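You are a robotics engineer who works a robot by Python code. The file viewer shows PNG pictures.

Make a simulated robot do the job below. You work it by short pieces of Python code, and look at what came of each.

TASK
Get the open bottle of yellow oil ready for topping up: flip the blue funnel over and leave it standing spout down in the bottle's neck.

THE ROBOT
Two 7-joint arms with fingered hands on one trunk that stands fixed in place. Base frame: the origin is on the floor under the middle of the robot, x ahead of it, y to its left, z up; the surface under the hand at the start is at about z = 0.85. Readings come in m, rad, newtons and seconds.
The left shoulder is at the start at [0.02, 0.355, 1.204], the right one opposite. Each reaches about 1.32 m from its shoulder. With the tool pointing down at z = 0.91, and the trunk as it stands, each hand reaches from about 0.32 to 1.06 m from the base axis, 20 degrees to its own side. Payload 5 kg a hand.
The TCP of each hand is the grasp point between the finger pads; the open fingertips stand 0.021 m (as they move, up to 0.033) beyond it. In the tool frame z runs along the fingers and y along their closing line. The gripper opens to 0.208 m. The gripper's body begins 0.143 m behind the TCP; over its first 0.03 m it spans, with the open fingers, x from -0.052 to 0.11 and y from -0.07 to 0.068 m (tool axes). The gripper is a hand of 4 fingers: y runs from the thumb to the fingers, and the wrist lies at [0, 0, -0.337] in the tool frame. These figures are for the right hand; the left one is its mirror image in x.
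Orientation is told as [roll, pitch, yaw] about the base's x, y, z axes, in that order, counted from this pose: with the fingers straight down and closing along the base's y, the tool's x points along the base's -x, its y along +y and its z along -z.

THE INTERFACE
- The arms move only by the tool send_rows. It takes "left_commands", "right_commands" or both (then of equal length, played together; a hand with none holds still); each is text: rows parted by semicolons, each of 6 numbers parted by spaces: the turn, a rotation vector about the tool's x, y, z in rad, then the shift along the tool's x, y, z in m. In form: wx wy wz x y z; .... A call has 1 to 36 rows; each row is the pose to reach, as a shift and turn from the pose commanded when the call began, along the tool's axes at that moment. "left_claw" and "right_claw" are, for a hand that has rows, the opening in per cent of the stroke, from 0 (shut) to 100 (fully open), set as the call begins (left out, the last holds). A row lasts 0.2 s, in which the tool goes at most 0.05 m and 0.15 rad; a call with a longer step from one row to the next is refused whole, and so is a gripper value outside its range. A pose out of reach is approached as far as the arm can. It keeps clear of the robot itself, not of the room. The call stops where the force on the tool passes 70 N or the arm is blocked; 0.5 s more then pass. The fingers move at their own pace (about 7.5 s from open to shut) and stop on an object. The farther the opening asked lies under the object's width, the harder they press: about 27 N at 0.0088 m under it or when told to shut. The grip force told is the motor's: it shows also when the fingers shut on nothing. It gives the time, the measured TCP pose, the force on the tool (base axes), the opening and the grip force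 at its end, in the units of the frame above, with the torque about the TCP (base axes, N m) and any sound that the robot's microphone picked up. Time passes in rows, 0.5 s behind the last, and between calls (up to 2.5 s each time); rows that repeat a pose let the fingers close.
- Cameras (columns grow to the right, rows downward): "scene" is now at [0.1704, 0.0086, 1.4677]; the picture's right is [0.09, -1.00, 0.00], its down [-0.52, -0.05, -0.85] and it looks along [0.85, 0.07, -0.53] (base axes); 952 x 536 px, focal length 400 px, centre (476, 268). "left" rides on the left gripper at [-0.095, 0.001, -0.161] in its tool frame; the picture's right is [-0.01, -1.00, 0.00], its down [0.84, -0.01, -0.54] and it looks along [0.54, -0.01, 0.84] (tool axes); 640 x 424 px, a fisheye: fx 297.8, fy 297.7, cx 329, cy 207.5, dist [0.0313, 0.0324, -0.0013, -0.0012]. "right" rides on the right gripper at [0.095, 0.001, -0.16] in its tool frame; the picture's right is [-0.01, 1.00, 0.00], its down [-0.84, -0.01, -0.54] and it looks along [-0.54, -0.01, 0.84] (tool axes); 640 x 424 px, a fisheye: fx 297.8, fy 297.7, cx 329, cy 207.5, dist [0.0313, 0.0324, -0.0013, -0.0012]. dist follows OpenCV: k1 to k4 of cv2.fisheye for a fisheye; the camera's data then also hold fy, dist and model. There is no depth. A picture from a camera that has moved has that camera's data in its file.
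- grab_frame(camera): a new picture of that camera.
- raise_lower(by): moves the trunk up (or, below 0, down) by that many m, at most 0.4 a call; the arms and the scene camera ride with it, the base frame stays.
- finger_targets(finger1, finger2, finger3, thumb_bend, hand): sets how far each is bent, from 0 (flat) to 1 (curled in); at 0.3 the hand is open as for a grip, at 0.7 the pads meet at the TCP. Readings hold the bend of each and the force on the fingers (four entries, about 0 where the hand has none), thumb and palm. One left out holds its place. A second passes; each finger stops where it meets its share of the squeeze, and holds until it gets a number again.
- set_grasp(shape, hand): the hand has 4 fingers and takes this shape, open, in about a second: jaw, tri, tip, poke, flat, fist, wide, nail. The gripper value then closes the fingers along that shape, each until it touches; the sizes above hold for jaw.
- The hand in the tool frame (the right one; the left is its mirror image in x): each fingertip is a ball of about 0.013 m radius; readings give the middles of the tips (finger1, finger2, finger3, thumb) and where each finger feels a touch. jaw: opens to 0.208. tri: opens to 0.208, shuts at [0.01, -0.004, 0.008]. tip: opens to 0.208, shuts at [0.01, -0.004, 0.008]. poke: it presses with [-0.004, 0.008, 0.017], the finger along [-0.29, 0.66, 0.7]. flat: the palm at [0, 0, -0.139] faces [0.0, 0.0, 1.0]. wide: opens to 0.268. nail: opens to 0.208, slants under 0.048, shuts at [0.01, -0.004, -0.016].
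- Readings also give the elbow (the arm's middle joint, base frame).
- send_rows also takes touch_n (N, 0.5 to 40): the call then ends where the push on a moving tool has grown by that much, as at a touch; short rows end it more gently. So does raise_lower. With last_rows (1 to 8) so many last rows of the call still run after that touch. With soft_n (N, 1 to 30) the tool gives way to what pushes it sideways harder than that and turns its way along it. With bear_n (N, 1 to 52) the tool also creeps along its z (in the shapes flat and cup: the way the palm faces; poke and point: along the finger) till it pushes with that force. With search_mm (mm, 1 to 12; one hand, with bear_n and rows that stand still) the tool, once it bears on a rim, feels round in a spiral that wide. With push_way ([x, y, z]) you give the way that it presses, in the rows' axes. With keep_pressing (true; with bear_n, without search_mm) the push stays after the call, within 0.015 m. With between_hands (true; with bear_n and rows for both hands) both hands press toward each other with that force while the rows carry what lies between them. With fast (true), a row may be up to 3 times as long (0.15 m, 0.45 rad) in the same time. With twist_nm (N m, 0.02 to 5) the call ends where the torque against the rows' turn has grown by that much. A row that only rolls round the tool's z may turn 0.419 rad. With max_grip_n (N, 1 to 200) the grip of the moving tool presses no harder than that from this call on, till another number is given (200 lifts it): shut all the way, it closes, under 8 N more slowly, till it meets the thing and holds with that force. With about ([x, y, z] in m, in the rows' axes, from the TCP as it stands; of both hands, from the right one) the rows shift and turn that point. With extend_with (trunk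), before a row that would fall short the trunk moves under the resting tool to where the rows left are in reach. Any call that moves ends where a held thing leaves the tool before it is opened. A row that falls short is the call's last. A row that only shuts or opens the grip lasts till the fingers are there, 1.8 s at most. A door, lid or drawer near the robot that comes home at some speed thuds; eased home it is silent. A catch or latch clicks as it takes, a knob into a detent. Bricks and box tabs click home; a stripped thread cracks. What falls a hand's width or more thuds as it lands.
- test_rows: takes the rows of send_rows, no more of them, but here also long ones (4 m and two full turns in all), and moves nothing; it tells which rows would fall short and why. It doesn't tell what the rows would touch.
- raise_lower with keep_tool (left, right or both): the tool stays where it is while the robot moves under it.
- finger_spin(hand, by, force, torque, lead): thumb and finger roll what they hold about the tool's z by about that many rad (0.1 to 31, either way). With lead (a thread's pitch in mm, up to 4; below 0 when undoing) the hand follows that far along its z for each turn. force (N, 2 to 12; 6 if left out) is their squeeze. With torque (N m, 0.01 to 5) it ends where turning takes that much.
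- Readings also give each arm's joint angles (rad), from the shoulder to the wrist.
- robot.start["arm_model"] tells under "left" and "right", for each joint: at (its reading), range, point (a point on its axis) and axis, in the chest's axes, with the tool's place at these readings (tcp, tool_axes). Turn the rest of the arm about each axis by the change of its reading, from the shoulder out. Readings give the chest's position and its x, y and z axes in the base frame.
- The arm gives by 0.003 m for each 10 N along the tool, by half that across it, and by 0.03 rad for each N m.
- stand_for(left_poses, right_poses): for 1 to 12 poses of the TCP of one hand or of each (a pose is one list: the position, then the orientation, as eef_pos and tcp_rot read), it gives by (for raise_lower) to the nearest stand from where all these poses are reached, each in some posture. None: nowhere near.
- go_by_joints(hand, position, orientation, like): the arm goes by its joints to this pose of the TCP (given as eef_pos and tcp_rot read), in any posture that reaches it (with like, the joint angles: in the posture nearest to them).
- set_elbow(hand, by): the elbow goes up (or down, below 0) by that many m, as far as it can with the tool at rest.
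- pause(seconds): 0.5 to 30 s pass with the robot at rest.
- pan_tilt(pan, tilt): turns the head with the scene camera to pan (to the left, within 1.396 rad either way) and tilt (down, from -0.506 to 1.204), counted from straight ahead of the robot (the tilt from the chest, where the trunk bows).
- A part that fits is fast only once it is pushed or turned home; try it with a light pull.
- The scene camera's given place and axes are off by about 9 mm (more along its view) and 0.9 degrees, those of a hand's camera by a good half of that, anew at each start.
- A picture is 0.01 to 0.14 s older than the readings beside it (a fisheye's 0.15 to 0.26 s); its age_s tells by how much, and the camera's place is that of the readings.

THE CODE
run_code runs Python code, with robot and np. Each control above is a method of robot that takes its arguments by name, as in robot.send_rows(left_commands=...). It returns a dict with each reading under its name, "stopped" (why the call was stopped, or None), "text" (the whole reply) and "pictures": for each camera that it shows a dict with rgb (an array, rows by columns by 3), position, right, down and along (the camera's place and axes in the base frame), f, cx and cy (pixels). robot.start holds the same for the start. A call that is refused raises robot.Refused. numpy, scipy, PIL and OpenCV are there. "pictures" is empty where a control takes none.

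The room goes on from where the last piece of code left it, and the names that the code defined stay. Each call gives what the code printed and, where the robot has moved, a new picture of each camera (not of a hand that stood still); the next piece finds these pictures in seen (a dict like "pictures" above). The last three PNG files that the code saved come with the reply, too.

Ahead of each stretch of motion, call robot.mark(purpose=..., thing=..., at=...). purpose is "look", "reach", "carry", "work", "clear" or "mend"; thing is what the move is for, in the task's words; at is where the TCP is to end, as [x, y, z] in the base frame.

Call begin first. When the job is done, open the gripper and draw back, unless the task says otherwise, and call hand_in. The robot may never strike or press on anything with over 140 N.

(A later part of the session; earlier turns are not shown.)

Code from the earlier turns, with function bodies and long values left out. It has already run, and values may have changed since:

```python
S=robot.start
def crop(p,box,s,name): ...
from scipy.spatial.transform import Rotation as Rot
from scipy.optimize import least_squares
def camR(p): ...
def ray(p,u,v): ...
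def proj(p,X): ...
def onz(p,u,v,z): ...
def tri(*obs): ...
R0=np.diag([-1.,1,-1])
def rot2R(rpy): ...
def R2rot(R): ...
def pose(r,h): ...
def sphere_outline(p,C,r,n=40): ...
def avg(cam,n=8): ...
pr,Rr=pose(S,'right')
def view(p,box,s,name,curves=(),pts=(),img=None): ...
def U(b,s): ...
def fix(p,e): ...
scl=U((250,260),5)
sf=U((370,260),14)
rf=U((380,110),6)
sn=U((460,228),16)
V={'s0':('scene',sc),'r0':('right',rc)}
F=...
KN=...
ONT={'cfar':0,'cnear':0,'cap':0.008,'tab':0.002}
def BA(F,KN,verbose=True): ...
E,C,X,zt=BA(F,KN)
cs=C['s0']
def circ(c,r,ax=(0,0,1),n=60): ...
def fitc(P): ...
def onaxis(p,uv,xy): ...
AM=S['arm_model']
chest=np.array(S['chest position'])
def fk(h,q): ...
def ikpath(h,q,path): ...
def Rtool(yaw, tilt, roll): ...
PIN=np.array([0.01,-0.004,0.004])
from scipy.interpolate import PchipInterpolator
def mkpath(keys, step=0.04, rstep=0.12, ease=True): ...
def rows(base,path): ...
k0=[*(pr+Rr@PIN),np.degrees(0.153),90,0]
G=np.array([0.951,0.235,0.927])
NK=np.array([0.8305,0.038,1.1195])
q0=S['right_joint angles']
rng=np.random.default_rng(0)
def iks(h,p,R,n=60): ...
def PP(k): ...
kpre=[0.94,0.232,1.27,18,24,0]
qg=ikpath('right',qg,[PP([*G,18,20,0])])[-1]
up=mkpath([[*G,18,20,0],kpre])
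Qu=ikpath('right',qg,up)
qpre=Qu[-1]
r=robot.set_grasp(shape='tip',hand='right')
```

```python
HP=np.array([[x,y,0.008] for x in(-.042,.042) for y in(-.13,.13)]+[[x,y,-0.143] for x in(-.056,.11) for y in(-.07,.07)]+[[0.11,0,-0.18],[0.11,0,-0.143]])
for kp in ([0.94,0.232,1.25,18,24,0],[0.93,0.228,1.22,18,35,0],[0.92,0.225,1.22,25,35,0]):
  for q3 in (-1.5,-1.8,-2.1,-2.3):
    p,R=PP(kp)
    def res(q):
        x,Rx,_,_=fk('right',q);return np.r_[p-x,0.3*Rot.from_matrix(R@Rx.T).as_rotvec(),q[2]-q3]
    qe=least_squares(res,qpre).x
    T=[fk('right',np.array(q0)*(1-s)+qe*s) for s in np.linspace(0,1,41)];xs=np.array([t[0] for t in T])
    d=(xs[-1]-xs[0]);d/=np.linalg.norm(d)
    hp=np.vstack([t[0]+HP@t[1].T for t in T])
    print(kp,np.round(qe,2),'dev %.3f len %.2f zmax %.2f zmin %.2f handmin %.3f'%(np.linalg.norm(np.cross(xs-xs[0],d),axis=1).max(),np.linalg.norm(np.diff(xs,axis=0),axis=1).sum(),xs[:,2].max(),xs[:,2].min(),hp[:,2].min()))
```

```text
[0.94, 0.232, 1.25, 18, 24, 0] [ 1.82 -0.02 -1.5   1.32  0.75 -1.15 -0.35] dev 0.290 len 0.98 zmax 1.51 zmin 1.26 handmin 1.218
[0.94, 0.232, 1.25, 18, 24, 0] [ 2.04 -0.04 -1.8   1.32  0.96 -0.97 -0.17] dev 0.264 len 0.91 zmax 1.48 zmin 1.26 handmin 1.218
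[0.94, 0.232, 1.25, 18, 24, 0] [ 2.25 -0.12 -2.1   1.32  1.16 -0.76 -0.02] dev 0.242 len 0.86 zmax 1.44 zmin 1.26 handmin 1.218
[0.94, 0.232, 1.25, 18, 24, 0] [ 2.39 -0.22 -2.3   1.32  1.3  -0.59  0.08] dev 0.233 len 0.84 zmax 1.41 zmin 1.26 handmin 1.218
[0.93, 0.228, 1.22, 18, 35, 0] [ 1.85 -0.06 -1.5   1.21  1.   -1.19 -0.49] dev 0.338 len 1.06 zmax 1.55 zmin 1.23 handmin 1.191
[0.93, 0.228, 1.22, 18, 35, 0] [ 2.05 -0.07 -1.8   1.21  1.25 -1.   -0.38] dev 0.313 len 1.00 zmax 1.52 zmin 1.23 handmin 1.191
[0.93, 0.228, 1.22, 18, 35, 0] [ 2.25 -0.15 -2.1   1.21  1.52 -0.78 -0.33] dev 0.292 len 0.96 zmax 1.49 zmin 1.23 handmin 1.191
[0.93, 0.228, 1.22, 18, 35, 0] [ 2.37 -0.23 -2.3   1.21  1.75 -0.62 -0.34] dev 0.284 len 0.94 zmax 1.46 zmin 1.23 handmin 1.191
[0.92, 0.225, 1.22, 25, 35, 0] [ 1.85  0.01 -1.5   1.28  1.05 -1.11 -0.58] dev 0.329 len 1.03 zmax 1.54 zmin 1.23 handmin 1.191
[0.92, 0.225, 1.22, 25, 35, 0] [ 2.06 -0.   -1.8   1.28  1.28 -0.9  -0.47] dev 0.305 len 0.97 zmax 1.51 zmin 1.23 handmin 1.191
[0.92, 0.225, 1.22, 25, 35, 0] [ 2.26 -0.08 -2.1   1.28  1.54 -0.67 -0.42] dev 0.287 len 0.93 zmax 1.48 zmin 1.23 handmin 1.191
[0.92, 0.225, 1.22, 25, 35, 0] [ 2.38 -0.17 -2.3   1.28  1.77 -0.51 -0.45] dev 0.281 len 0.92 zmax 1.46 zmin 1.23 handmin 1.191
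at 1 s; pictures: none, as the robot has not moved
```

```python
best=[]
for pos in ([0.88,0.10,1.29],[0.90,0.14,1.28],[0.92,0.19,1.26]):
 for yaw in (20,30,40):
  for tilt in (10,20):
   for q3 in (-1.9,-2.1):
    kp=[*pos,yaw,tilt,0];p,R=PP(kp)
    def res(q):
        x,Rx,_,_=fk('right',q);return np.r_[p-x,0.3*Rot.from_matrix(R@Rx.T).as_rotvec(),q[2]-q3]
    qe=least_squares(res,qpre).x
    T=[fk('right',np.array(q0)*(1-s)+qe*s) for s in np.linspace(0,1,21)];xs=np.array([t[0] for t in T])
    d=(xs[-1]-xs[0]);d/=np.linalg.norm(d)
    hp=np.vstack([t[0]+HP@t[1].T for t in T])
    print(kp,np.round(qe,2),'dev %.3f len %.2f zmax %.2f zmin %.2f handmin %.3f'%(np.linalg.norm(np.cross(xs-xs[0],d),axis=1).max(),np.linalg.norm(np.diff(xs,axis=0),axis=1).sum(),xs[:,2].max(),xs[:,2].min(),hp[:,2].min()))
```

```text
[0.88, 0.1, 1.29, 20, 10, 0] [ 2.14  0.27 -1.9   1.82  0.56 -1.01  0.2 ] dev 0.202 len 0.73 zmax 1.41 zmin 1.30 handmin 1.217
[0.88, 0.1, 1.29, 20, 10, 0] [ 2.31  0.19 -2.1   1.82  0.58 -0.91  0.41] dev 0.189 len 0.69 zmax 1.38 zmin 1.30 handmin 1.217
[0.88, 0.1, 1.29, 20, 20, 0] [ 2.21  0.25 -1.9   1.73  0.88 -0.93  0.01] dev 0.238 len 0.79 zmax 1.46 zmin 1.30 handmin 1.246
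[0.88, 0.1, 1.29, 20, 20, 0] [ 2.38  0.17 -2.1   1.73  0.93 -0.78  0.16] dev 0.226 len 0.75 zmax 1.43 zmin 1.30 handmin 1.246
[0.88, 0.1, 1.29, 30, 10, 0] [ 2.12  0.37 -1.9   1.83  0.5  -0.79  0.14] dev 0.184 len 0.66 zmax 1.40 zmin 1.30 handmin 1.217
[0.88, 0.1, 1.29, 30, 10, 0] [ 2.28  0.29 -2.1   1.83  0.45 -0.7   0.39] dev 0.165 len 0.61 zmax 1.36 zmin 1.29 handmin 1.217
[0.88, 0.1, 1.29, 30, 20, 0] [ 2.19  0.34 -1.9   1.74  0.89 -0.73 -0.13] dev 0.227 len 0.74 zmax 1.45 zmin 1.30 handmin 1.245
[0.88, 0.1, 1.29, 30, 20, 0] [ 2.35  0.27 -2.1   1.74  0.88 -0.59  0.06] dev 0.210 len 0.69 zmax 1.42 zmin 1.30 handmin 1.245
[0.88, 0.1, 1.29, 40, 10, 0] [ 2.09  0.44 -1.9   1.81  0.47 -0.54  0.06] dev 0.167 len 0.60 zmax 1.38 zmin 1.29 handmin 1.217
[0.88, 0.1, 1.29, 40, 10, 0] [ 2.25  0.38 -2.1   1.81  0.31 -0.47  0.39] dev 0.137 len 0.54 zmax 1.34 zmin 1.29 handmin 1.214
[0.88, 0.1, 1.29, 40, 20, 0] [ 2.16  0.4  -1.9   1.72  1.   -0.52 -0.36] dev 0.224 len 0.72 zmax 1.45 zmin 1.30 handmin 1.244
[0.88, 0.1, 1.29, 40, 20, 0] [ 2.31  0.34 -2.1   1.72  0.94 -0.38 -0.14] dev 0.202 len 0.66 zmax 1.41 zmin 1.30 handmin 1.241
[0.9, 0.14, 1.28, 20, 10, 0] [ 2.11  0.19 -1.9   1.72  0.55 -1.    0.2 ] dev 0.201 len 0.74 zmax 1.41 zmin 1.29 handmin 1.207
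[0.9, 0.14, 1.28, 20, 10, 0] [ 2.28  0.11 -2.1   1.72  0.59 -0.89  0.41] dev 0.187 len 0.71 zmax 1.38 zmin 1.29 handmin 1.207
[0.9, 0.14, 1.28, 20, 20, 0] [ 2.18  0.16 -1.9   1.63  0.88 -0.92  0.  ] dev 0.238 len 0.81 zmax 1.46 zmin 1.29 handmin 1.236
[0.9, 0.14, 1.28, 20, 20, 0] [ 2.34  0.09 -2.1   1.63  0.94 -0.77  0.16] dev 0.225 len 0.77 zmax 1.43 zmin 1.29 handmin 1.236
[0.9, 0.14, 1.28, 30, 10, 0] [ 2.09  0.28 -1.9   1.74  0.49 -0.78  0.15] dev 0.183 len 0.68 zmax 1.39 zmin 1.29 handmin 1.207
[0.9, 0.14, 1.28, 30, 10, 0] [ 2.25  0.21 -2.1   1.74  0.45 -0.69  0.4 ] dev 0.163 len 0.63 zmax 1.36 zmin 1.29 handmin 1.207
[0.9, 0.14, 1.28, 30, 20, 0] [ 2.16  0.25 -1.9   1.65  0.89 -0.72 -0.13] dev 0.226 len 0.76 zmax 1.45 zmin 1.29 handmin 1.236
[0.9, 0.14, 1.28, 30, 20, 0] [ 2.31  0.18 -2.1   1.65  0.89 -0.58  0.06] dev 0.209 len 0.71 zmax 1.41 zmin 1.29 handmin 1.236
[0.9, 0.14, 1.28, 40, 10, 0] [ 2.06  0.36 -1.9   1.72  0.46 -0.53  0.08] dev 0.165 len 0.62 zmax 1.37 zmin 1.29 handmin 1.207
[0.9, 0.14, 1.28, 40, 10, 0] [ 2.22  0.29 -2.1   1.72  0.3  -0.47  0.42] dev 0.134 len 0.56 zmax 1.33 zmin 1.29 handmin 1.207
[0.9, 0.14, 1.28, 40, 20, 0] [ 2.13  0.32 -1.9   1.63  0.99 -0.51 -0.34] dev 0.223 len 0.74 zmax 1.45 zmin 1.29 handmin 1.236
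[0.9, 0.14, 1.28, 40, 20, 0] [ 2.28  0.26 -2.1   1.63  0.93 -0.37 -0.12] dev 0.200 len 0.68 zmax 1.41 zmin 1.29 handmin 1.236
[0.92, 0.19, 1.26, 20, 10, 0] [ 2.06  0.08 -1.9   1.6   0.54 -0.99  0.2 ] dev 0.197 len 0.76 zmax 1.40 zmin 1.27 handmin 1.187
[0.92, 0.19, 1.26, 20, 10, 0] [ 2.23  0.01 -2.1   1.6   0.6  -0.88  0.4 ] dev 0.183 len 0.73 zmax 1.37 zmin 1.27 handmin 1.187
[0.92, 0.19, 1.26, 20, 20, 0] [ 2.13  0.06 -1.9   1.51  0.87 -0.91 -0.  ] dev 0.237 len 0.83 zmax 1.44 zmin 1.27 handmin 1.216
[0.92, 0.19, 1.26, 20, 20, 0] [ 2.28 -0.01 -2.1   1.51  0.95 -0.76  0.15] dev 0.223 len 0.79 zmax 1.41 zmin 1.27 handmin 1.216
[0.92, 0.19, 1.26, 30, 10, 0] [ 2.04  0.18 -1.9   1.63  0.47 -0.77  0.16] dev 0.179 len 0.70 zmax 1.37 zmin 1.27 handmin 1.187
[0.92, 0.19, 1.26, 30, 10, 0] [ 2.2   0.11 -2.1   1.63  0.45 -0.69  0.41] dev 0.158 len 0.66 zmax 1.34 zmin 1.27 handmin 1.187
[0.92, 0.19, 1.26, 30, 20, 0] [ 2.11  0.15 -1.9   1.54  0.87 -0.71 -0.12] dev 0.224 len 0.78 zmax 1.43 zmin 1.27 handmin 1.216
[0.92, 0.19, 1.26, 30, 20, 0] [ 2.26  0.08 -2.1   1.54  0.89 -0.57  0.07] dev 0.206 len 0.74 zmax 1.40 zmin 1.27 handmin 1.216
[0.92, 0.19, 1.26, 40, 10, 0] [ 2.02  0.26 -1.9   1.61  0.43 -0.53  0.11] dev 0.160 len 0.65 zmax 1.35 zmin 1.27 handmin 1.187
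[0.92, 0.19, 1.26, 40, 10, 0] [ 2.17  0.19 -2.1   1.61  0.28 -0.47  0.45] dev 0.128 len 0.59 zmax 1.32 zmin 1.27 handmin 1.187
[0.92, 0.19, 1.26, 40, 20, 0] [ 2.09  0.22 -1.9   1.52  0.96 -0.5  -0.32] dev 0.220 len 0.76 zmax 1.43 zmin 1.27 handmin 1.216
[0.92, 0.19, 1.26, 40, 20, 0] [ 2.23  0.15 -2.1   1.52  0.91 -0.37 -0.09] dev 0.196 len 0.70 zmax 1.39 zmin 1.27 handmin 1.216
at 1 s; pictures: none, as the robot has not moved
```

```python
kp=[0.905,0.16,1.28,32,8,0];p,R=PP(kp)
def res(q):
    x,Rx,_,_=fk('right',q);return np.r_[p-x,0.3*Rot.from_matrix(R@Rx.T).as_rotvec(),q[2]+2.1]
qe=least_squares(res,qpre).x;print(qe)
def show(r):
    print('stopped',r['stopped'])
    print('\n'.join(l for l in r['text'].split('\n') if not l.startswith('left_')))
r=robot.go_by_joints(hand='right',position=p.tolist(),orientation=R2rot(R).tolist(),like=qe.tolist());show(r)
print(p,Rot.from_matrix(R.T@pose(r,'right')[1]).as_rotvec())
```

```text
[ 2.2247  0.1905 -2.1     1.7106  0.3599 -0.6769  0.4556]
stopped None
clock: 5.8
right_eef_pos: [0.9007, 0.1621, 1.2891]
right_tcp_rot: [-0.016, -1.431, 0.575]
right_wrist_force: [-0.2, 0.4, -0.4]
right_ft_torque: [-0.01, 0.01, 0.0]
right_width: 0.208
right_grasp_force: 0.1
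right_shape: tip
right_bend: [0.3, 0.3, 0.3, 0.3]
right_finger forces: [0.0, 0.0, 0.1, 0.1, 0.0, 0.0]
right_fingertips: [[0.0289, 0.1167, 0.0088], [-0.0296, 0.117, 0.0094], [-0.0286, -0.1165, 0.0072], [0.0289, -0.1172, 0.0079]]
right_joint angles: [2.185, 0.209, -2.054, 1.707, 0.37, -0.688, 0.389]
right_elbow: [0.4448, -0.4295, 1.4808]
trunk travel left (down, up): [-0.582, 0.039]
chest position: [0.0008, 0.0009, 1.2037]
chest axes: [[1.0, 0.0001, -0.0006], [-0.0001, 1.0, -0.0002], [0.0006, 0.0002, 1.0]]
head pan, tilt: [0.086, 0.553]
[0.9007 0.162  1.2905] [-0.0003  0.0002 -0.0023]
at 6 s; pictures: scene, right
```

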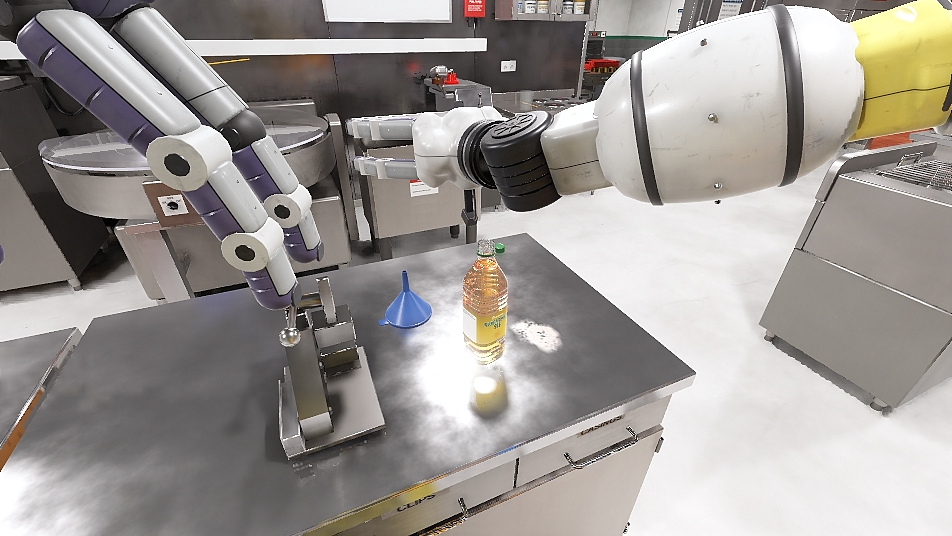

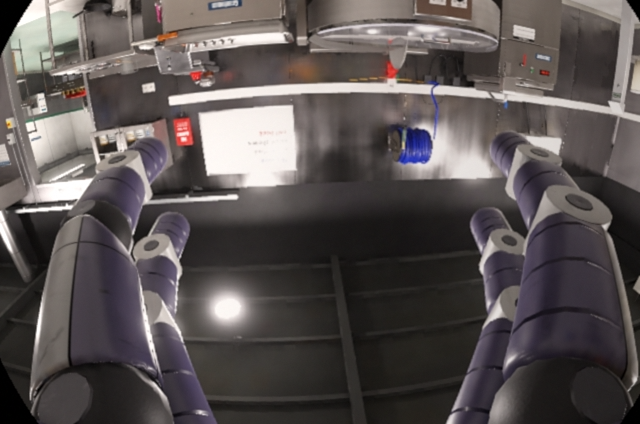

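```python
cmd=(p,R);kcur=kp
V['r1']=('right',seen['right']);V['s1']=('scene',seen['scene']);RD={'1':r}
for z in (0.96,0.99,1.02): print(z,[onz(cs,*scl(*q),z) for q in [(488,222),(513,305),(322,352)]])
print('anvil',onz(cs,*scl(553,535),0.859))
def seg(a,b,n=12): return np.linspace(a,b,n)
OBS={'bottle':(np.vstack([seg([*NK[:2],0.86],[*NK[:2],1.04])]),0.05),'neck':(seg([*NK[:2],1.04],[*NK[:2],1.11]),0.02),
     'post':(seg([0.724,0.312,0.95],[0.724,0.312,1.09]),0.015),'lever':(seg([0.58,0.299,1.089],[0.71,0.37,1.04]),0.018),
     'block':(np.vstack([seg(onz(cs,*scl(488,222),z),onz(cs,*scl(513,305),z)) for z in (0.96,0.99,1.0)]),0.005),
     'plate':(seg([0.619,0.1985,0.855],[0.811,0.303,0.855]),0.005),'wedge':(seg([0.59,0.279,0.92],[0.681,0.328,1.017]),0.005)}
HAND={'fingers':(np.vstack([seg([sx*.029,sy*.035,-.14],[sx*.029,sy*.095,-.06]) for sx in(-1,1) for sy in(-1,1)]+[seg([sx*.029,sy*.095,-.06],[sx*.029,sy*.117,.008]) for sx in(-1,1) for sy in(-1,1)]),0.018),
      'palm':(seg([0,-0.02,-0.17],[0,0.02,-0.17]),0.06),'wrist':(seg([0,0,-0.2],[0,0,-0.34]),0.06),'cam':(seg([0.05,0,-0.165],[0.095,0,-0.165]),0.025)}
def clear(path):
    out={}
    for p_,R_ in path:
        for hn,(hp,hr) in HAND.items():
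            W=p_+hp@R_.T
            for on,(op,orr) in OBS.items():
                d=np.linalg.norm(W[:,None]-op[None],axis=2).min()-hr-orr
                if d<out.get(on,(9,))[0]: out[on]=(round(float(d),3),hn)
            d=W[:,2].min()-hr-zt
            if d<out.get('table',(9,))[0]: out['table']=(round(float(d),3),hn)
    return out
for yaw in (15,18,21,24):
    kg=[*G,yaw,20,0]
    A=mkpath([kcur,[0.94,0.228,1.15,yaw,18,0],kg]);print(yaw,clear(A))
kg=[*G,20,20,0];k2=[0.94,0.231,0.985,20,20,0]
A=mkpath([kcur,[0.935,0.222,1.16,21,18,0],k2,kg])
B=mkpath([kg,[0.945,0.23,1.16,21,18,0],[0.90,0.16,1.28,30,0,-80],[*NK[:2],1.20,50,-20,-180],[*NK[:2],1.138,50,-20,-180]])
print(len(A),len(B),clear(A))
print(robot.test_rows(right_commands=rows(cmd,(A+B)[::-1][::2][::-1]))['text'])
view(seen['scene'],(330,90,570,240),5,'a.png')
```

```text
0.96 [array([0.8277, 0.3275, 0.96  ]), array([0.7751, 0.2979, 0.96  ]), array([0.7404, 0.3612, 0.96  ])]
0.99 [array([0.7891, 0.3084, 0.99  ]), array([0.7396, 0.2806, 0.99  ]), array([0.7069, 0.3401, 0.99  ])]
1.02 [array([0.7504, 0.2893, 1.02  ]), array([0.704 , 0.2632, 1.02  ]), array([0.6734, 0.3189, 1.02  ])]
anvil [0.7506 0.2881 0.859 ]
15 {'bottle': (0.033, 'palm'), 'neck': (0.062, 'palm'), 'post': (0.041, 'palm'), 'lever': (0.077, 'wrist'), 'block': (0.014, 'fingers'), 'plate': (0.064, 'cam'), 'wedge': (0.089, 'wrist'), 'table': (0.034, 'cam')}
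18 {'bottle': (0.025, 'palm'), 'neck': (0.054, 'palm'), 'post': (0.049, 'palm'), 'lever': (0.094, 'wrist'), 'block': (0.013, 'fingers'), 'plate': (0.066, 'fingers'), 'wedge': (0.098, 'palm'), 'table': (0.034, 'cam')}
21 {'bottle': (0.017, 'palm'), 'neck': (0.046, 'palm'), 'post': (0.057, 'palm'), 'lever': (0.111, 'wrist'), 'block': (0.013, 'fingers'), 'plate': (0.064, 'fingers'), 'wedge': (0.105, 'palm'), 'table': (0.034, 'cam')}
24 {'bottle': (0.009, 'palm'), 'neck': (0.038, 'palm'), 'post': (0.065, 'palm'), 'lever': (0.119, 'fingers'), 'block': (0.014, 'fingers'), 'plate': (0.063, 'fingers'), 'wedge': (0.113, 'palm'), 'table': (0.034, 'cam')}
12 37 {'bottle': (0.019, 'palm'), 'neck': (0.046, 'palm'), 'post': (0.052, 'palm'), 'lever': (0.105, 'wrist'), 'block': (0.009, 'fingers'), 'plate': (0.065, 'fingers'), 'wedge': (0.1, 'palm'), 'table': (0.034, 'cam')}
every row is in reach
right fingertips at the last pose, as now bent (base frame): [[0.922, -0.041, 1.158], [0.935, -0.026, 1.103], [0.755, 0.124, 1.103], [0.742, 0.109, 1.157]]
at 6 s; pictures: scene, a.png
```

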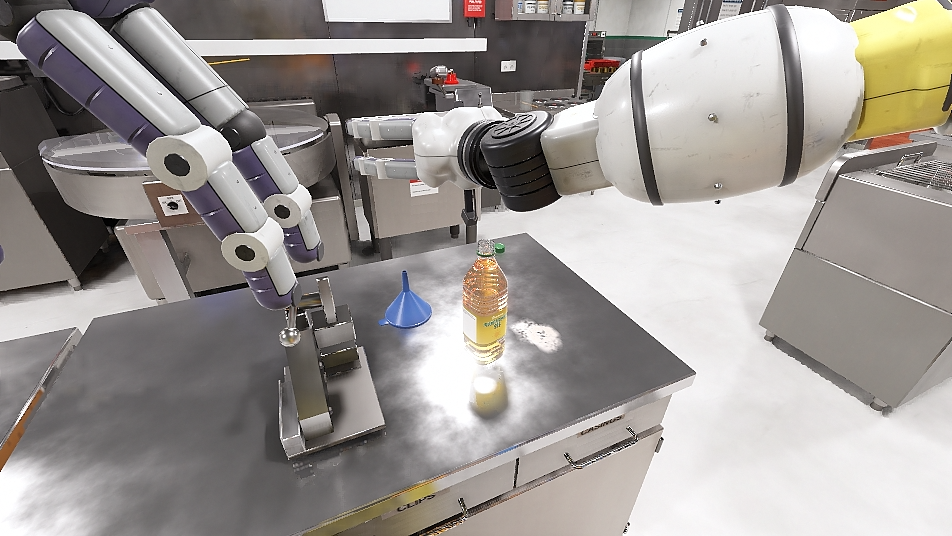

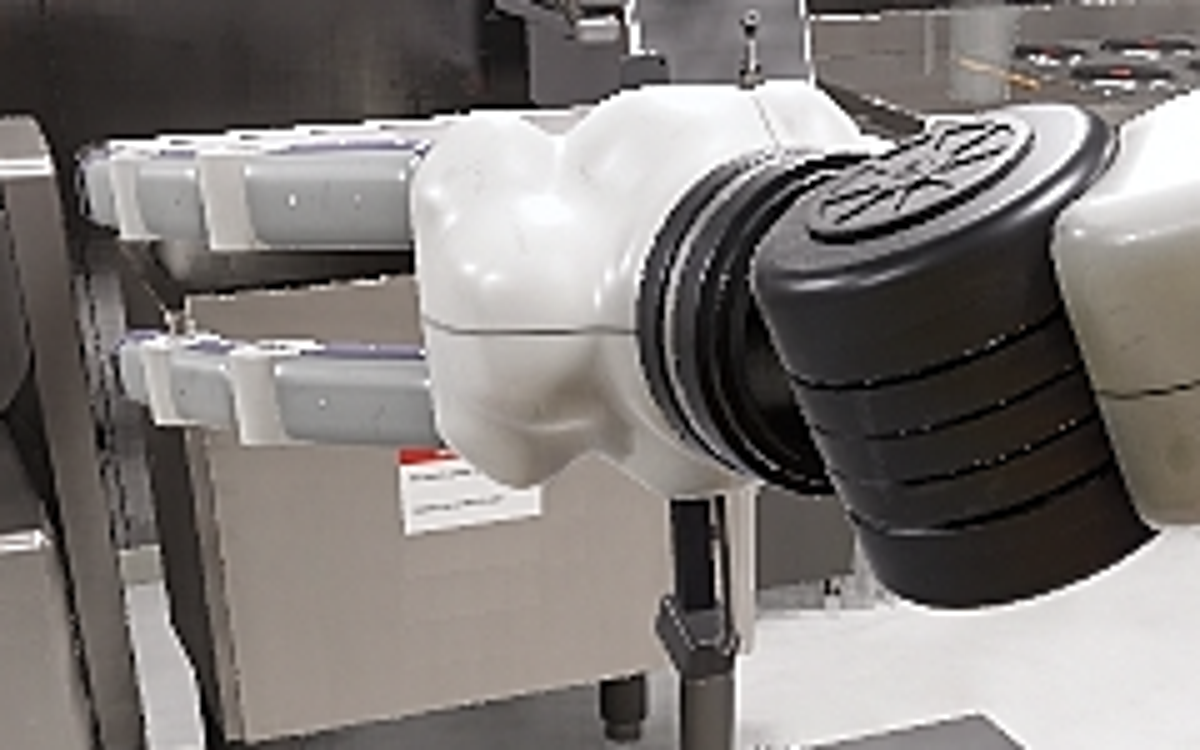

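```python
def go(keys,claw=None,step=0.04,rstep=0.12,hold=0,ease=True,**kw):
    global cmd,kcur
    path=mkpath([kcur]+keys,step,rstep,ease);path+= [path[-1]]*hold
    a=dict(right_commands=rows(cmd,path),**kw)
    if claw is not None:a['right_claw']=claw
    r=robot.send_rows(**a);show(r)
    pm,Rm=pose(r,'right');print('rows',len(path),'err',pm-path[-1][0],Rot.from_matrix(path[-1][1].T@Rm).as_rotvec())
    if r['stopped'] is None: cmd=path[-1];kcur=list(keys[-1])
    else: cmd=(pm,Rm);kcur=None
    return r
k2=[0.941,0.232,0.99,16,20,0];keys=[[0.936,0.224,1.17,18,17,0],k2]
print(clear(mkpath([kcur]+keys)))
r=go(keys,claw=30,step=0.022)
```

```text
{'bottle': (0.031, 'palm'), 'neck': (0.06, 'palm'), 'post': (0.041, 'palm'), 'lever': (0.085, 'wrist'), 'block': (0.021, 'fingers'), 'plate': (0.108, 'cam'), 'wedge': (0.094, 'palm'), 'table': (0.097, 'cam')}
stopped None
clock: 9.7
right_eef_pos: [0.9395, 0.2356, 1.0019]
right_tcp_rot: [0.006, -1.224, 0.275]
right_wrist_force: [0.2, 0.1, -0.1]
right_ft_torque: [-0.01, 0.02, -0.05]
right_width: 0.0623
right_grasp_force: 0.0
right_shape: tip
right_bend: [0.58, 0.58, 0.58, 0.58]
right_finger forces: [0.1, 0.0, 0.0, 0.0, 0.1, 0.0]
right_fingertips: [[0.0282, 0.0441, 0.0094], [-0.0288, 0.0437, 0.0096], [-0.0286, -0.0437, 0.0092], [0.0285, -0.0435, 0.0075]]
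right_joint angles: [1.859, -0.14, -2.128, 1.396, 0.525, -0.967, 0.386]
right_elbow: [0.5052, -0.2548, 1.3262]
right joints allow a turn about the tool's z of: [3.84, -0.524]
trunk travel left (down, up): [-0.582, 0.039]
chest position: [-0.0012, -0.0001, 1.2049]
chest axes: [[1.0, 0.0, -0.0005], [0.0, 1.0, -0.0001], [0.0005, 0.0001, 1.0]]
head pan, tilt: [0.086, 0.553]
rows 17 err [-0.0001 -0.0002  0.0011] [-0.002  -0.0023  0.0014]
at 10 s; pictures: scene, right
```

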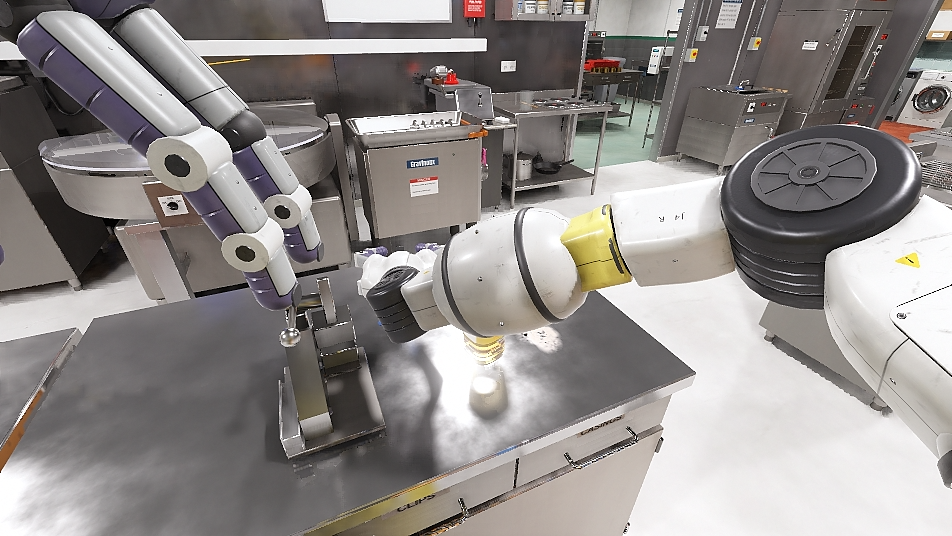

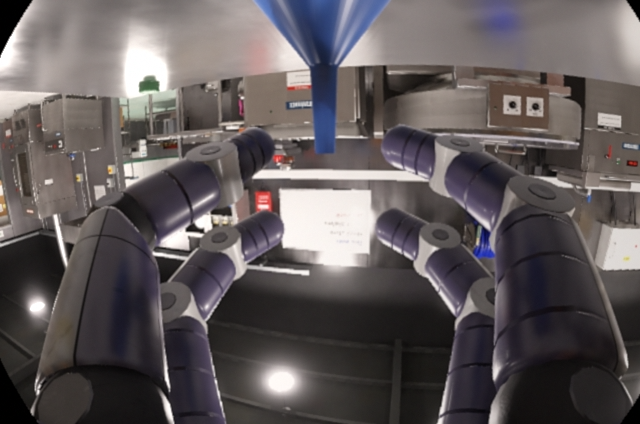

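```python
r2=avg('right',4);V['r2']=('right',r2);RD['2']=r
c2=fix(r2,E['right']);pm,Rm=pose(r,'right')
T2=pm+np.array([[0.029,0.044,0.0085],[-0.029,0.044,0.0085],[-0.029,-0.044,0.0085],[0.029,-0.044,0.0085]])@Rm.T
cur=[sphere_outline(c2,c,0.013) for c in T2]+[proj(c2,circ([*G[:2],z],rr)) for z,rr in [(0.9716,0.006),(0.9186,0.0078),(0.89,0.029)]]
view(r2,(220,0,440,260),4,'a.png',cur,[proj(c2,X[n])[0] for n in X])
view(r2,(270,20,380,170),8,'b.png')
view(r2,(70,50,330,130),6,'c.png',pts=[proj(c2,X[n])[0] for n in X])
```

```text
at 10 s; pictures: a.png, b.png, c.png
```

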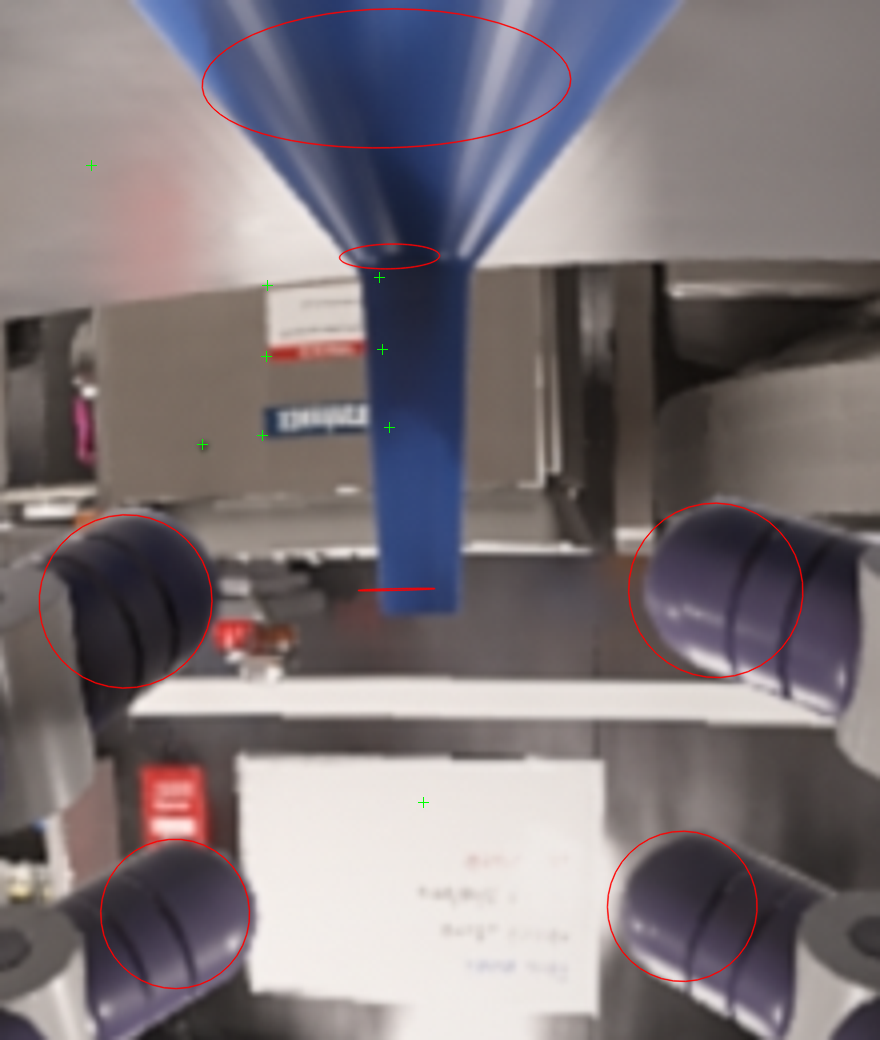

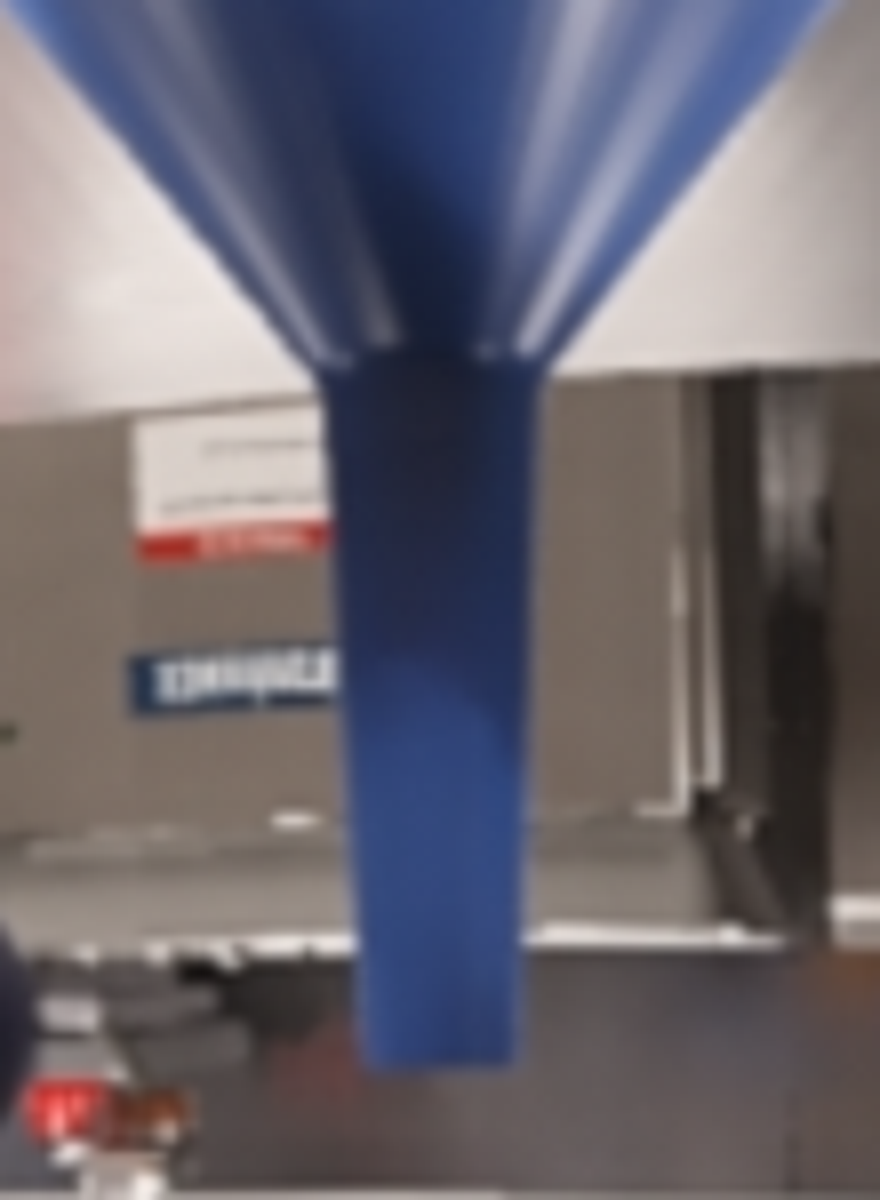

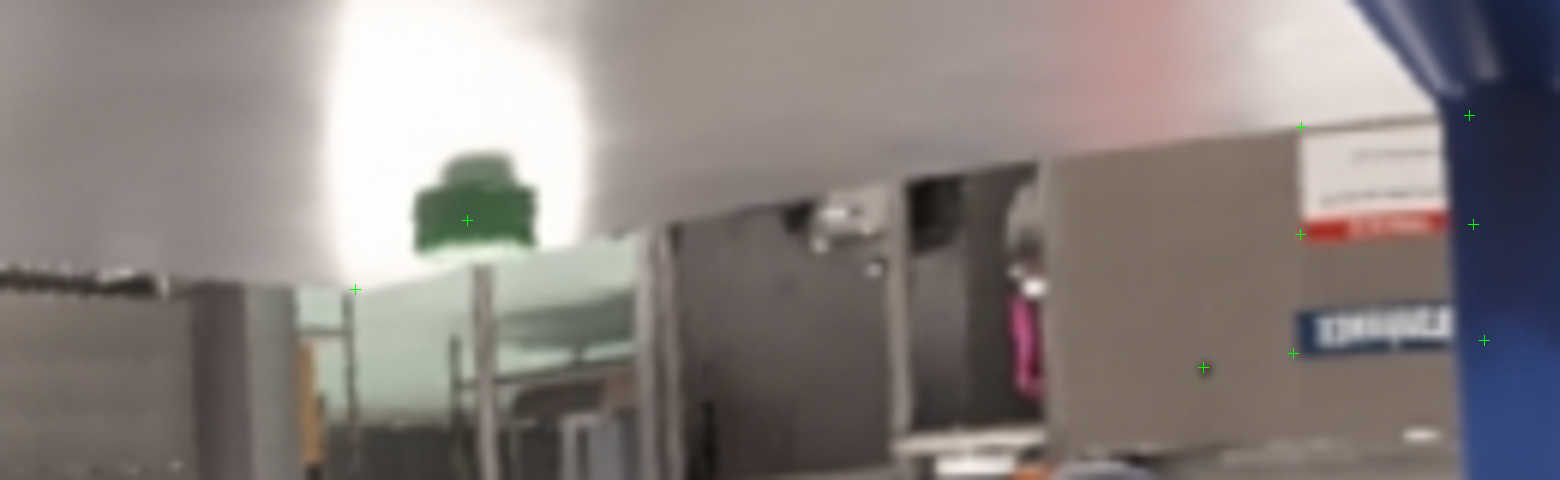

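```python
u2a=U((220,0),4);u2b=U((270,20),8);u2c=U((70,50),6)
F['cap']['r2']=u2c(476,221);F['cfar']['r2']=u2c(362,291);F['dot']['r2']=u2c(1204,368);F['lab4']['r2']=u2b(136,565);F['lab6']['r2']=u2b(130,719)
F['ftip']={'s0':sf(483,160),'r2':u2b(440,1069)};F['fjun']={'s0':sf(506,422),'r2':u2b(434,378)}
F['ring']={'s0':sn(413,372),'r0':rf(510,620)};F['lip']={'s0':sn(418,245),'r0':rf(535,655)}
KN+=[('r2',T2[0],u2a(728,588)),('r2',T2[1],u2a(692,907)),('r2',T2[2],u2a(181,913)),('r2',T2[3],u2a(131,597))]
RIM=[('s0',sf(*q),0) for q in [(290,912),(380,948),(490,962),(600,950),(720,910),(820,838)]]+[('s0',sf(*q),0.004) for q in [(868,725),(212,785)]]+[('r0',rf(*q),0.001) for q in [(570,472),(620,464),(670,480)]]+[('r0',rf(703,540),0.005)]
def BA(verbose=True):
    names=list(F);X0=[tri(*[(fix(V[v][1],E[V[v][0]]),*uv) for v,uv in F[n].items()])[0] for n in names]
    vs=[v for v in V if any(v in f for f in F.values())];nv=len(vs)
    def cams(x):
        Ee={'scene':x[:6],'right':x[6:12]};D=dict(zip(vs,x[14:14+6*nv].reshape(-1,6)))
        return Ee,{v:fix(V[v][1],Ee[V[v][0]]+D[v]) for v in vs}
    def res(x):
        Ee,C=cams(x);r=[x[:3]/0.011,x[3:6]/[0.005,0.005,0.008],x[6:9]/0.006,x[9:12]/0.004,[(x[12]-0.85)/0.02],x[14:14+6*nv]/np.tile([.001]*3+[.0004]*3,nv)]
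        Xs=dict(zip(names,x[14+6*nv:].reshape(-1,3)))
        for n,Xi in Xs.items():
            for v,uv in F[n].items(): r.append((proj(C[v],Xi)[0]-uv)/0.5)
            if n in ONT: r.append([(Xi[2]-x[12]-ONT[n])/0.0015])
        r.append((Xs['ftip']-Xs['fjun'])[:2]/0.0003);r.append((Xs['ring']-Xs['lip'])[:2]/0.0003)
        r.append([(np.linalg.norm((onz(C[v],*uv,x[12]+h)-Xs['ftip'])[:2])-x[13])/0.0015 for v,uv,h in RIM])
        for v,Xi,uv in KN: r.append((proj(C[v],Xi)[0]-uv)/1.5)
        return np.concatenate(r)
    s=least_squares(res,np.r_[E['scene'],E['right'],0.846,0.057,np.zeros(6*nv),np.ravel(X0)],loss='soft_l1',x_scale='jac')
    Ee,C=cams(s.x);Xs=dict(zip(names,s.x[14+6*nv:].reshape(-1,3)))
    sd=np.sqrt(np.diag(np.linalg.inv(s.jac.T@s.jac)));sx=dict(zip(names,sd[14+6*nv:].reshape(-1,3)))
    print(Ee,'table, rim',s.x[12:14],sd[:14])
    for n in names:
        if verbose or n in('ftip','fjun','ring','lip'): print(n,Xs[n],sx[n],[np.round(proj(C[v],Xs[n])[0]-uv,1).tolist() for v,uv in F[n].items()])
    print([np.round(proj(C[v],Xi)[0]-uv,1).tolist() for v,Xi,uv in KN])
    return Ee,C,Xs,s.x[12]
E,C,X,zt=BA()
c2=C['r2'];fxy=X['ftip'][:2]
for nm,a,b in [('tip',u2b(361,1069),u2b(519,1067)),('jun',u2b(322,382),u2b(546,375)),('cone',u2a(133,0),u2a(685,0))]:
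    A_,B_=onaxis(c2,a,fxy),onaxis(c2,b,fxy);print(nm,np.linalg.norm(A_[:2]-fxy),np.linalg.norm(B_[:2]-fxy),A_[2],B_[2])
print('tip in tool',Rm.T@(X['ftip']-pm))
```

```text
{'scene': array([ 0.0067, -0.0003, -0.0057,  0.0076, -0.0006,  0.0004]), 'right': array([-0.0005,  0.004 ,  0.0018,  0.0007, -0.0004,  0.0075])} table, rim [0.8502 0.0579] [0.0024 0.0018 0.0023 0.0012 0.0012 0.0012 0.0026 0.0019 0.0019 0.0006 0.0007 0.0008 0.0014 0.0011]
lab1 [2.5004 0.6125 0.5441] [0.0334 0.0112 0.0145] [[-0.1, -0.2], [-0.1, -0.3]]
lab2 [2.6245 0.4635 0.5301] [0.0374 0.0097 0.0156] [[0.1, 0.1], [0.1, 0.1]]
lab3 [2.5083 0.6153 0.6534] [0.032  0.0108 0.0124] [[-0.1, -0.1], [-0.1, -0.2]]
lab4 [2.5962 0.454  0.6531] [0.0214 0.0053 0.0071] [[0.1, -0.2], [0.2, -0.1], [-0.0, -0.1]]
lab5 [2.5104 0.6248 0.7704] [0.0318 0.0109 0.0109] [[0.1, 0.2], [0.1, 0.2]]
lab6 [2.5955 0.4463 0.773 ] [0.0196 0.005  0.006 ] [[-0.1, -0.1], [0.0, -0.1], [-0.2, -0.1]]
dot [2.6486 0.3583 0.7764] [0.0209 0.0046 0.0063] [[0.1, 0.1], [-0.2, -0.0], [0.3, 0.2]]
cab [2.7378 0.1922 0.2957] [0.046  0.0068 0.0225] [[0.1, 0.1], [0.1, 0.2]]
cap [1.2993 0.0235 0.8581] [0.0035 0.0014 0.0015] [[-0.3, 0.2], [-0.2, 0.0], [-0.0, 0.1]]
cfar [ 1.4394 -0.0647  0.85  ] [0.0043 0.0018 0.0017] [[0.2, -0.1], [0.4, 0.2], [-0.1, -0.1]]
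cnear [ 0.8124 -0.407   0.849 ] [0.002  0.0016 0.0024] [[0.1, -0.7], [0.2, -0.3]]
ball [0.5777 0.2992 1.0912] [0.0017 0.0016 0.0016] [[-0.2, -0.3], [-0.4, -0.3]]
tab [0.9058 0.293  0.8521] [0.0028 0.0018 0.0019] [[0.2, 0.2], [0.2, 0.2]]
pl1 [0.6172 0.1991 0.8617] [0.0021 0.0016 0.0024] [[0.1, 0.1], [0.2, 0.1]]
pl2 [0.5887 0.2797 0.9223] [0.002  0.0017 0.0021] [[0.0, 0.0], [0.0, 0.0]]
pl3 [0.569  0.3203 0.9201] [0.002  0.0018 0.0022] [[0.0, 0.0], [0.0, 0.0]]
pl4 [0.5896 0.2819 0.8697] [0.0021 0.0018 0.0024] [[-0.1, -0.1], [-0.1, -0.1]]
h1 [ 0.7297 -0.2925  0.7248] [0.0023 0.0015 0.0036] [[-0.2, -0.1], [-0.2, -0.1]]
h2 [ 0.6584 -0.1569  0.7237] [0.0022 0.0012 0.0033] [[0.2, 0.1], [0.2, 0.1]]
h3 [0.5432 0.0483 0.7243] [0.0021 0.0014 0.0031] [[0.1, 0.1], [0.2, 0.1]]
ftip [0.9483 0.2368 0.9756] [0.0027 0.001  0.0006] [[-0.4, -0.5], [0.2, -0.1]]
fjun [0.9483 0.237  0.9214] [0.0027 0.001  0.0009] [[-0.1, -0.0], [-0.3, -0.0]]
ring [0.8293 0.0391 1.1036] [0.0016 0.0009 0.0016] [[0.3, 0.3], [0.4, 0.2]]
lip [0.8293 0.0391 1.1205] [0.0016 0.0009 0.0015] [[0.2, 0.3], [0.1, 0.3]]
[[-0.8, 0.0], [-1.0, 0.4], [0.4, 0.8], [0.3, 0.2], [0.8, -0.7], [-0.5, 0.6], [0.2, -0.5], [-0.2, -1.2], [0.5, 0.1], [0.3, 1.1], [-1.0, 0.7], [-1.0, -0.3], [-0.1, -0.1], [0.7, 0.6]]
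tip 0.006270184594154803 0.006018944878683351 0.9755527837978561 0.9756196022232888
jun 0.008321153582681118 0.008933133404924668 0.9216058874418753 0.9213499865717618
cone 0.043299023320173755 0.042718332403840306 0.8779403463783704 0.879349835119778
tip in tool [ 0.0217 -0.0013  0.0172]
at 10 s; pictures: none, as the robot has not moved
```

```python
PIN=np.array([0.029,0,0.003])
kcur=[*(cmd[0]+cmd[1]@PIN),*kcur[3:]]
G=np.array([0.9483,0.2369,0.931]);NK=X['lip'].copy()
kg=[*G,16,15,0];print(kcur,clear(mkpath([kcur,kg])))
robot.mark(purpose='reach',thing='blue funnel',at=PP(kg)[0].tolist())
r=go([kg],step=0.012,rstep=0.03)
r3=avg('right',4);V['r3']=('right',r3);RD['3']=r;c3=fix(r3,E['right']);pm,Rm=pose(r,'right')
T3=pm+np.array([[0.029,0.044,0.0085],[-0.029,0.044,0.0085],[-0.029,-0.044,0.0085],[0.029,-0.044,0.0085]])@Rm.T
FPROF=[(0,0.0061),(0.0542,0.0084),(0.1195,0.0579),(0.1254,0.0579)]
cur=[sphere_outline(c3,c,0.013) for c in T3]+[proj(c3,circ(X['ftip']-[0,0,h],rr)) for h,rr in FPROF]
view(r3,(180,0,480,260),4,'a.png',cur)
```

```text
[np.float64(0.932747513657067), np.float64(0.23379483536357276), np.float64(0.9724878603483934), 16, 20, 0] {'bottle': (0.029, 'palm'), 'neck': (0.06, 'palm'), 'post': (0.041, 'palm'), 'lever': (0.083, 'wrist'), 'block': (0.012, 'fingers'), 'plate': (0.072, 'cam'), 'wedge': (0.092, 'palm'), 'table': (0.036, 'cam')}
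stopped None
clock: 11.5
right_eef_pos: [0.9526, 0.2392, 0.9588]
right_tcp_rot: [-0.006, -1.305, 0.281]
right_wrist_force: [0.8, -0.3, 0.0]
right_ft_torque: [0.0, 0.01, -0.02]
right_width: 0.0623
right_grasp_force: 0.0
right_shape: tip
right_bend: [0.58, 0.58, 0.58, 0.58]
right_finger forces: [0.0, 0.0, 0.0, 0.1, 0.1, 0.0]
right_fingertips: [[0.0282, 0.0441, 0.0094], [-0.0288, 0.0437, 0.0096], [-0.0286, -0.0437, 0.0092], [0.0285, -0.0435, 0.0075]]
right_joint angles: [1.731, -0.141, -2.115, 1.34, 0.332, -1.018, 0.429]
right_elbow: [0.5164, -0.2531, 1.264]
right joints allow a turn about the tool's z of: [3.84, -0.698]
trunk travel left (down, up): [-0.582, 0.039]
chest position: [-0.0003, -0.0007, 1.2042]
chest axes: [[1.0, 0.0, -0.0006], [0.0, 1.0, 0.0], [0.0006, 0.0, 1.0]]
head pan, tilt: [0.086, 0.553]
rows 6 err [-0.0001  0.001  -0.001 ] [ 0.0043  0.004  -0.0005]
at 12 s; pictures: scene, right, a.png
```

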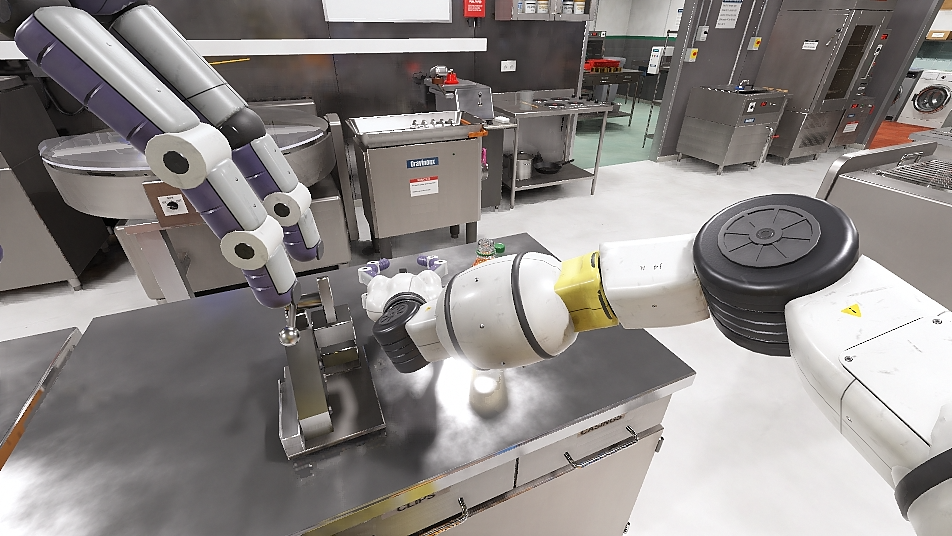

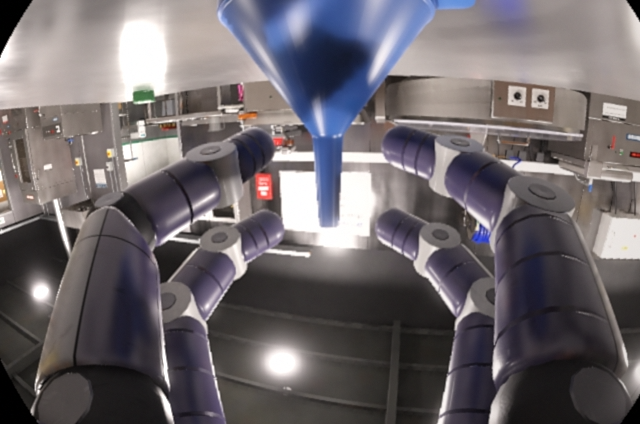

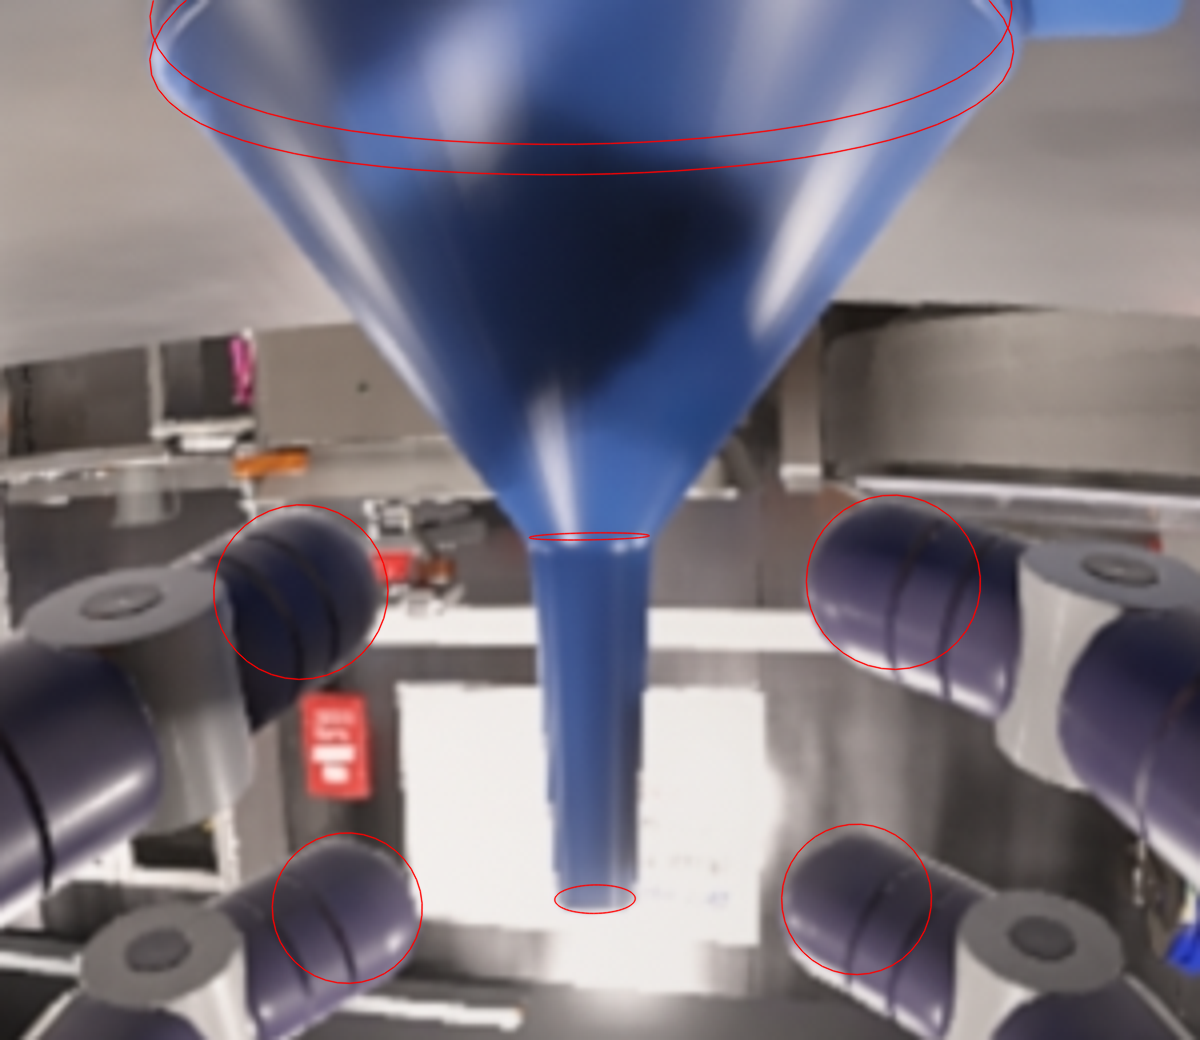

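```python
u3=U((180,0),4)
F['ftip']['r3']=u3(596,895);F['fjun']['r3']=u3(591,539);F['dot']['r3']=u3(363,387)
E,C,X,zt=BA(False)
for n in('ftip','fjun'):print(n,Rm.T@(X[n]-pm))
a=Rm.T@(X['fjun']-pm);b=Rm.T@(X['ftip']-pm);print('axis at pinch',a+(b-a)*(0.029-a[0])/(b[0]-a[0]))
ct=dict(C['r3']);
for uv in (u3(122,600),u3(1121,568)):
    o,d=ray(ct,*uv);o=Rm.T@(o-pm);d=Rm.T@d;print('distal joint',o+d*(0.029+0.0145-o[0])/d[0])
```

```text
{'scene': array([ 0.0072, -0.0004, -0.0057,  0.0077, -0.0004,  0.0004]), 'right': array([-0.001 ,  0.0039,  0.0017,  0.0007, -0.0005,  0.0075])} table, rim [0.8503 0.0579] [0.0023 0.0018 0.0021 0.0012 0.0012 0.0012 0.0024 0.0018 0.0016 0.0006 0.0007 0.0008 0.0013 0.001 ]
ftip [0.9486 0.237  0.9754] [0.0018 0.0007 0.0006] [[-0.3, -0.4], [0.2, -0.5], [-0.0, 0.4]]
fjun [0.9485 0.2371 0.9216] [0.0018 0.0007 0.0006] [[-0.1, -0.1], [-0.3, 0.4], [0.0, -0.3]]
ring [0.8294 0.0391 1.1038] [0.0015 0.0009 0.0016] [[0.3, 0.3], [0.4, 0.2]]
lip [0.8294 0.0391 1.1206] [0.0015 0.0009 0.0015] [[0.2, 0.3], [0.1, 0.3]]
[[-0.8, 0.0], [-1.0, 0.5], [0.4, 0.8], [0.2, 0.3], [0.8, -0.8], [-0.6, 0.5], [0.3, -0.5], [-0.2, -1.3], [0.5, 0.0], [0.3, 1.1], [-1.0, 0.7], [-1.1, -0.3], [-0.1, -0.2], [0.6, 0.6]]
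ftip [-0.0148 -0.0011 -0.0086]
fjun [ 0.0371 -0.0009  0.0054]
axis at pinch [ 0.029  -0.0009  0.0033]
distal joint [ 0.0435 -0.0564 -0.0288]
distal joint [ 0.0435  0.0651 -0.0224]
at 12 s; pictures: none, as the robot has not moved
```

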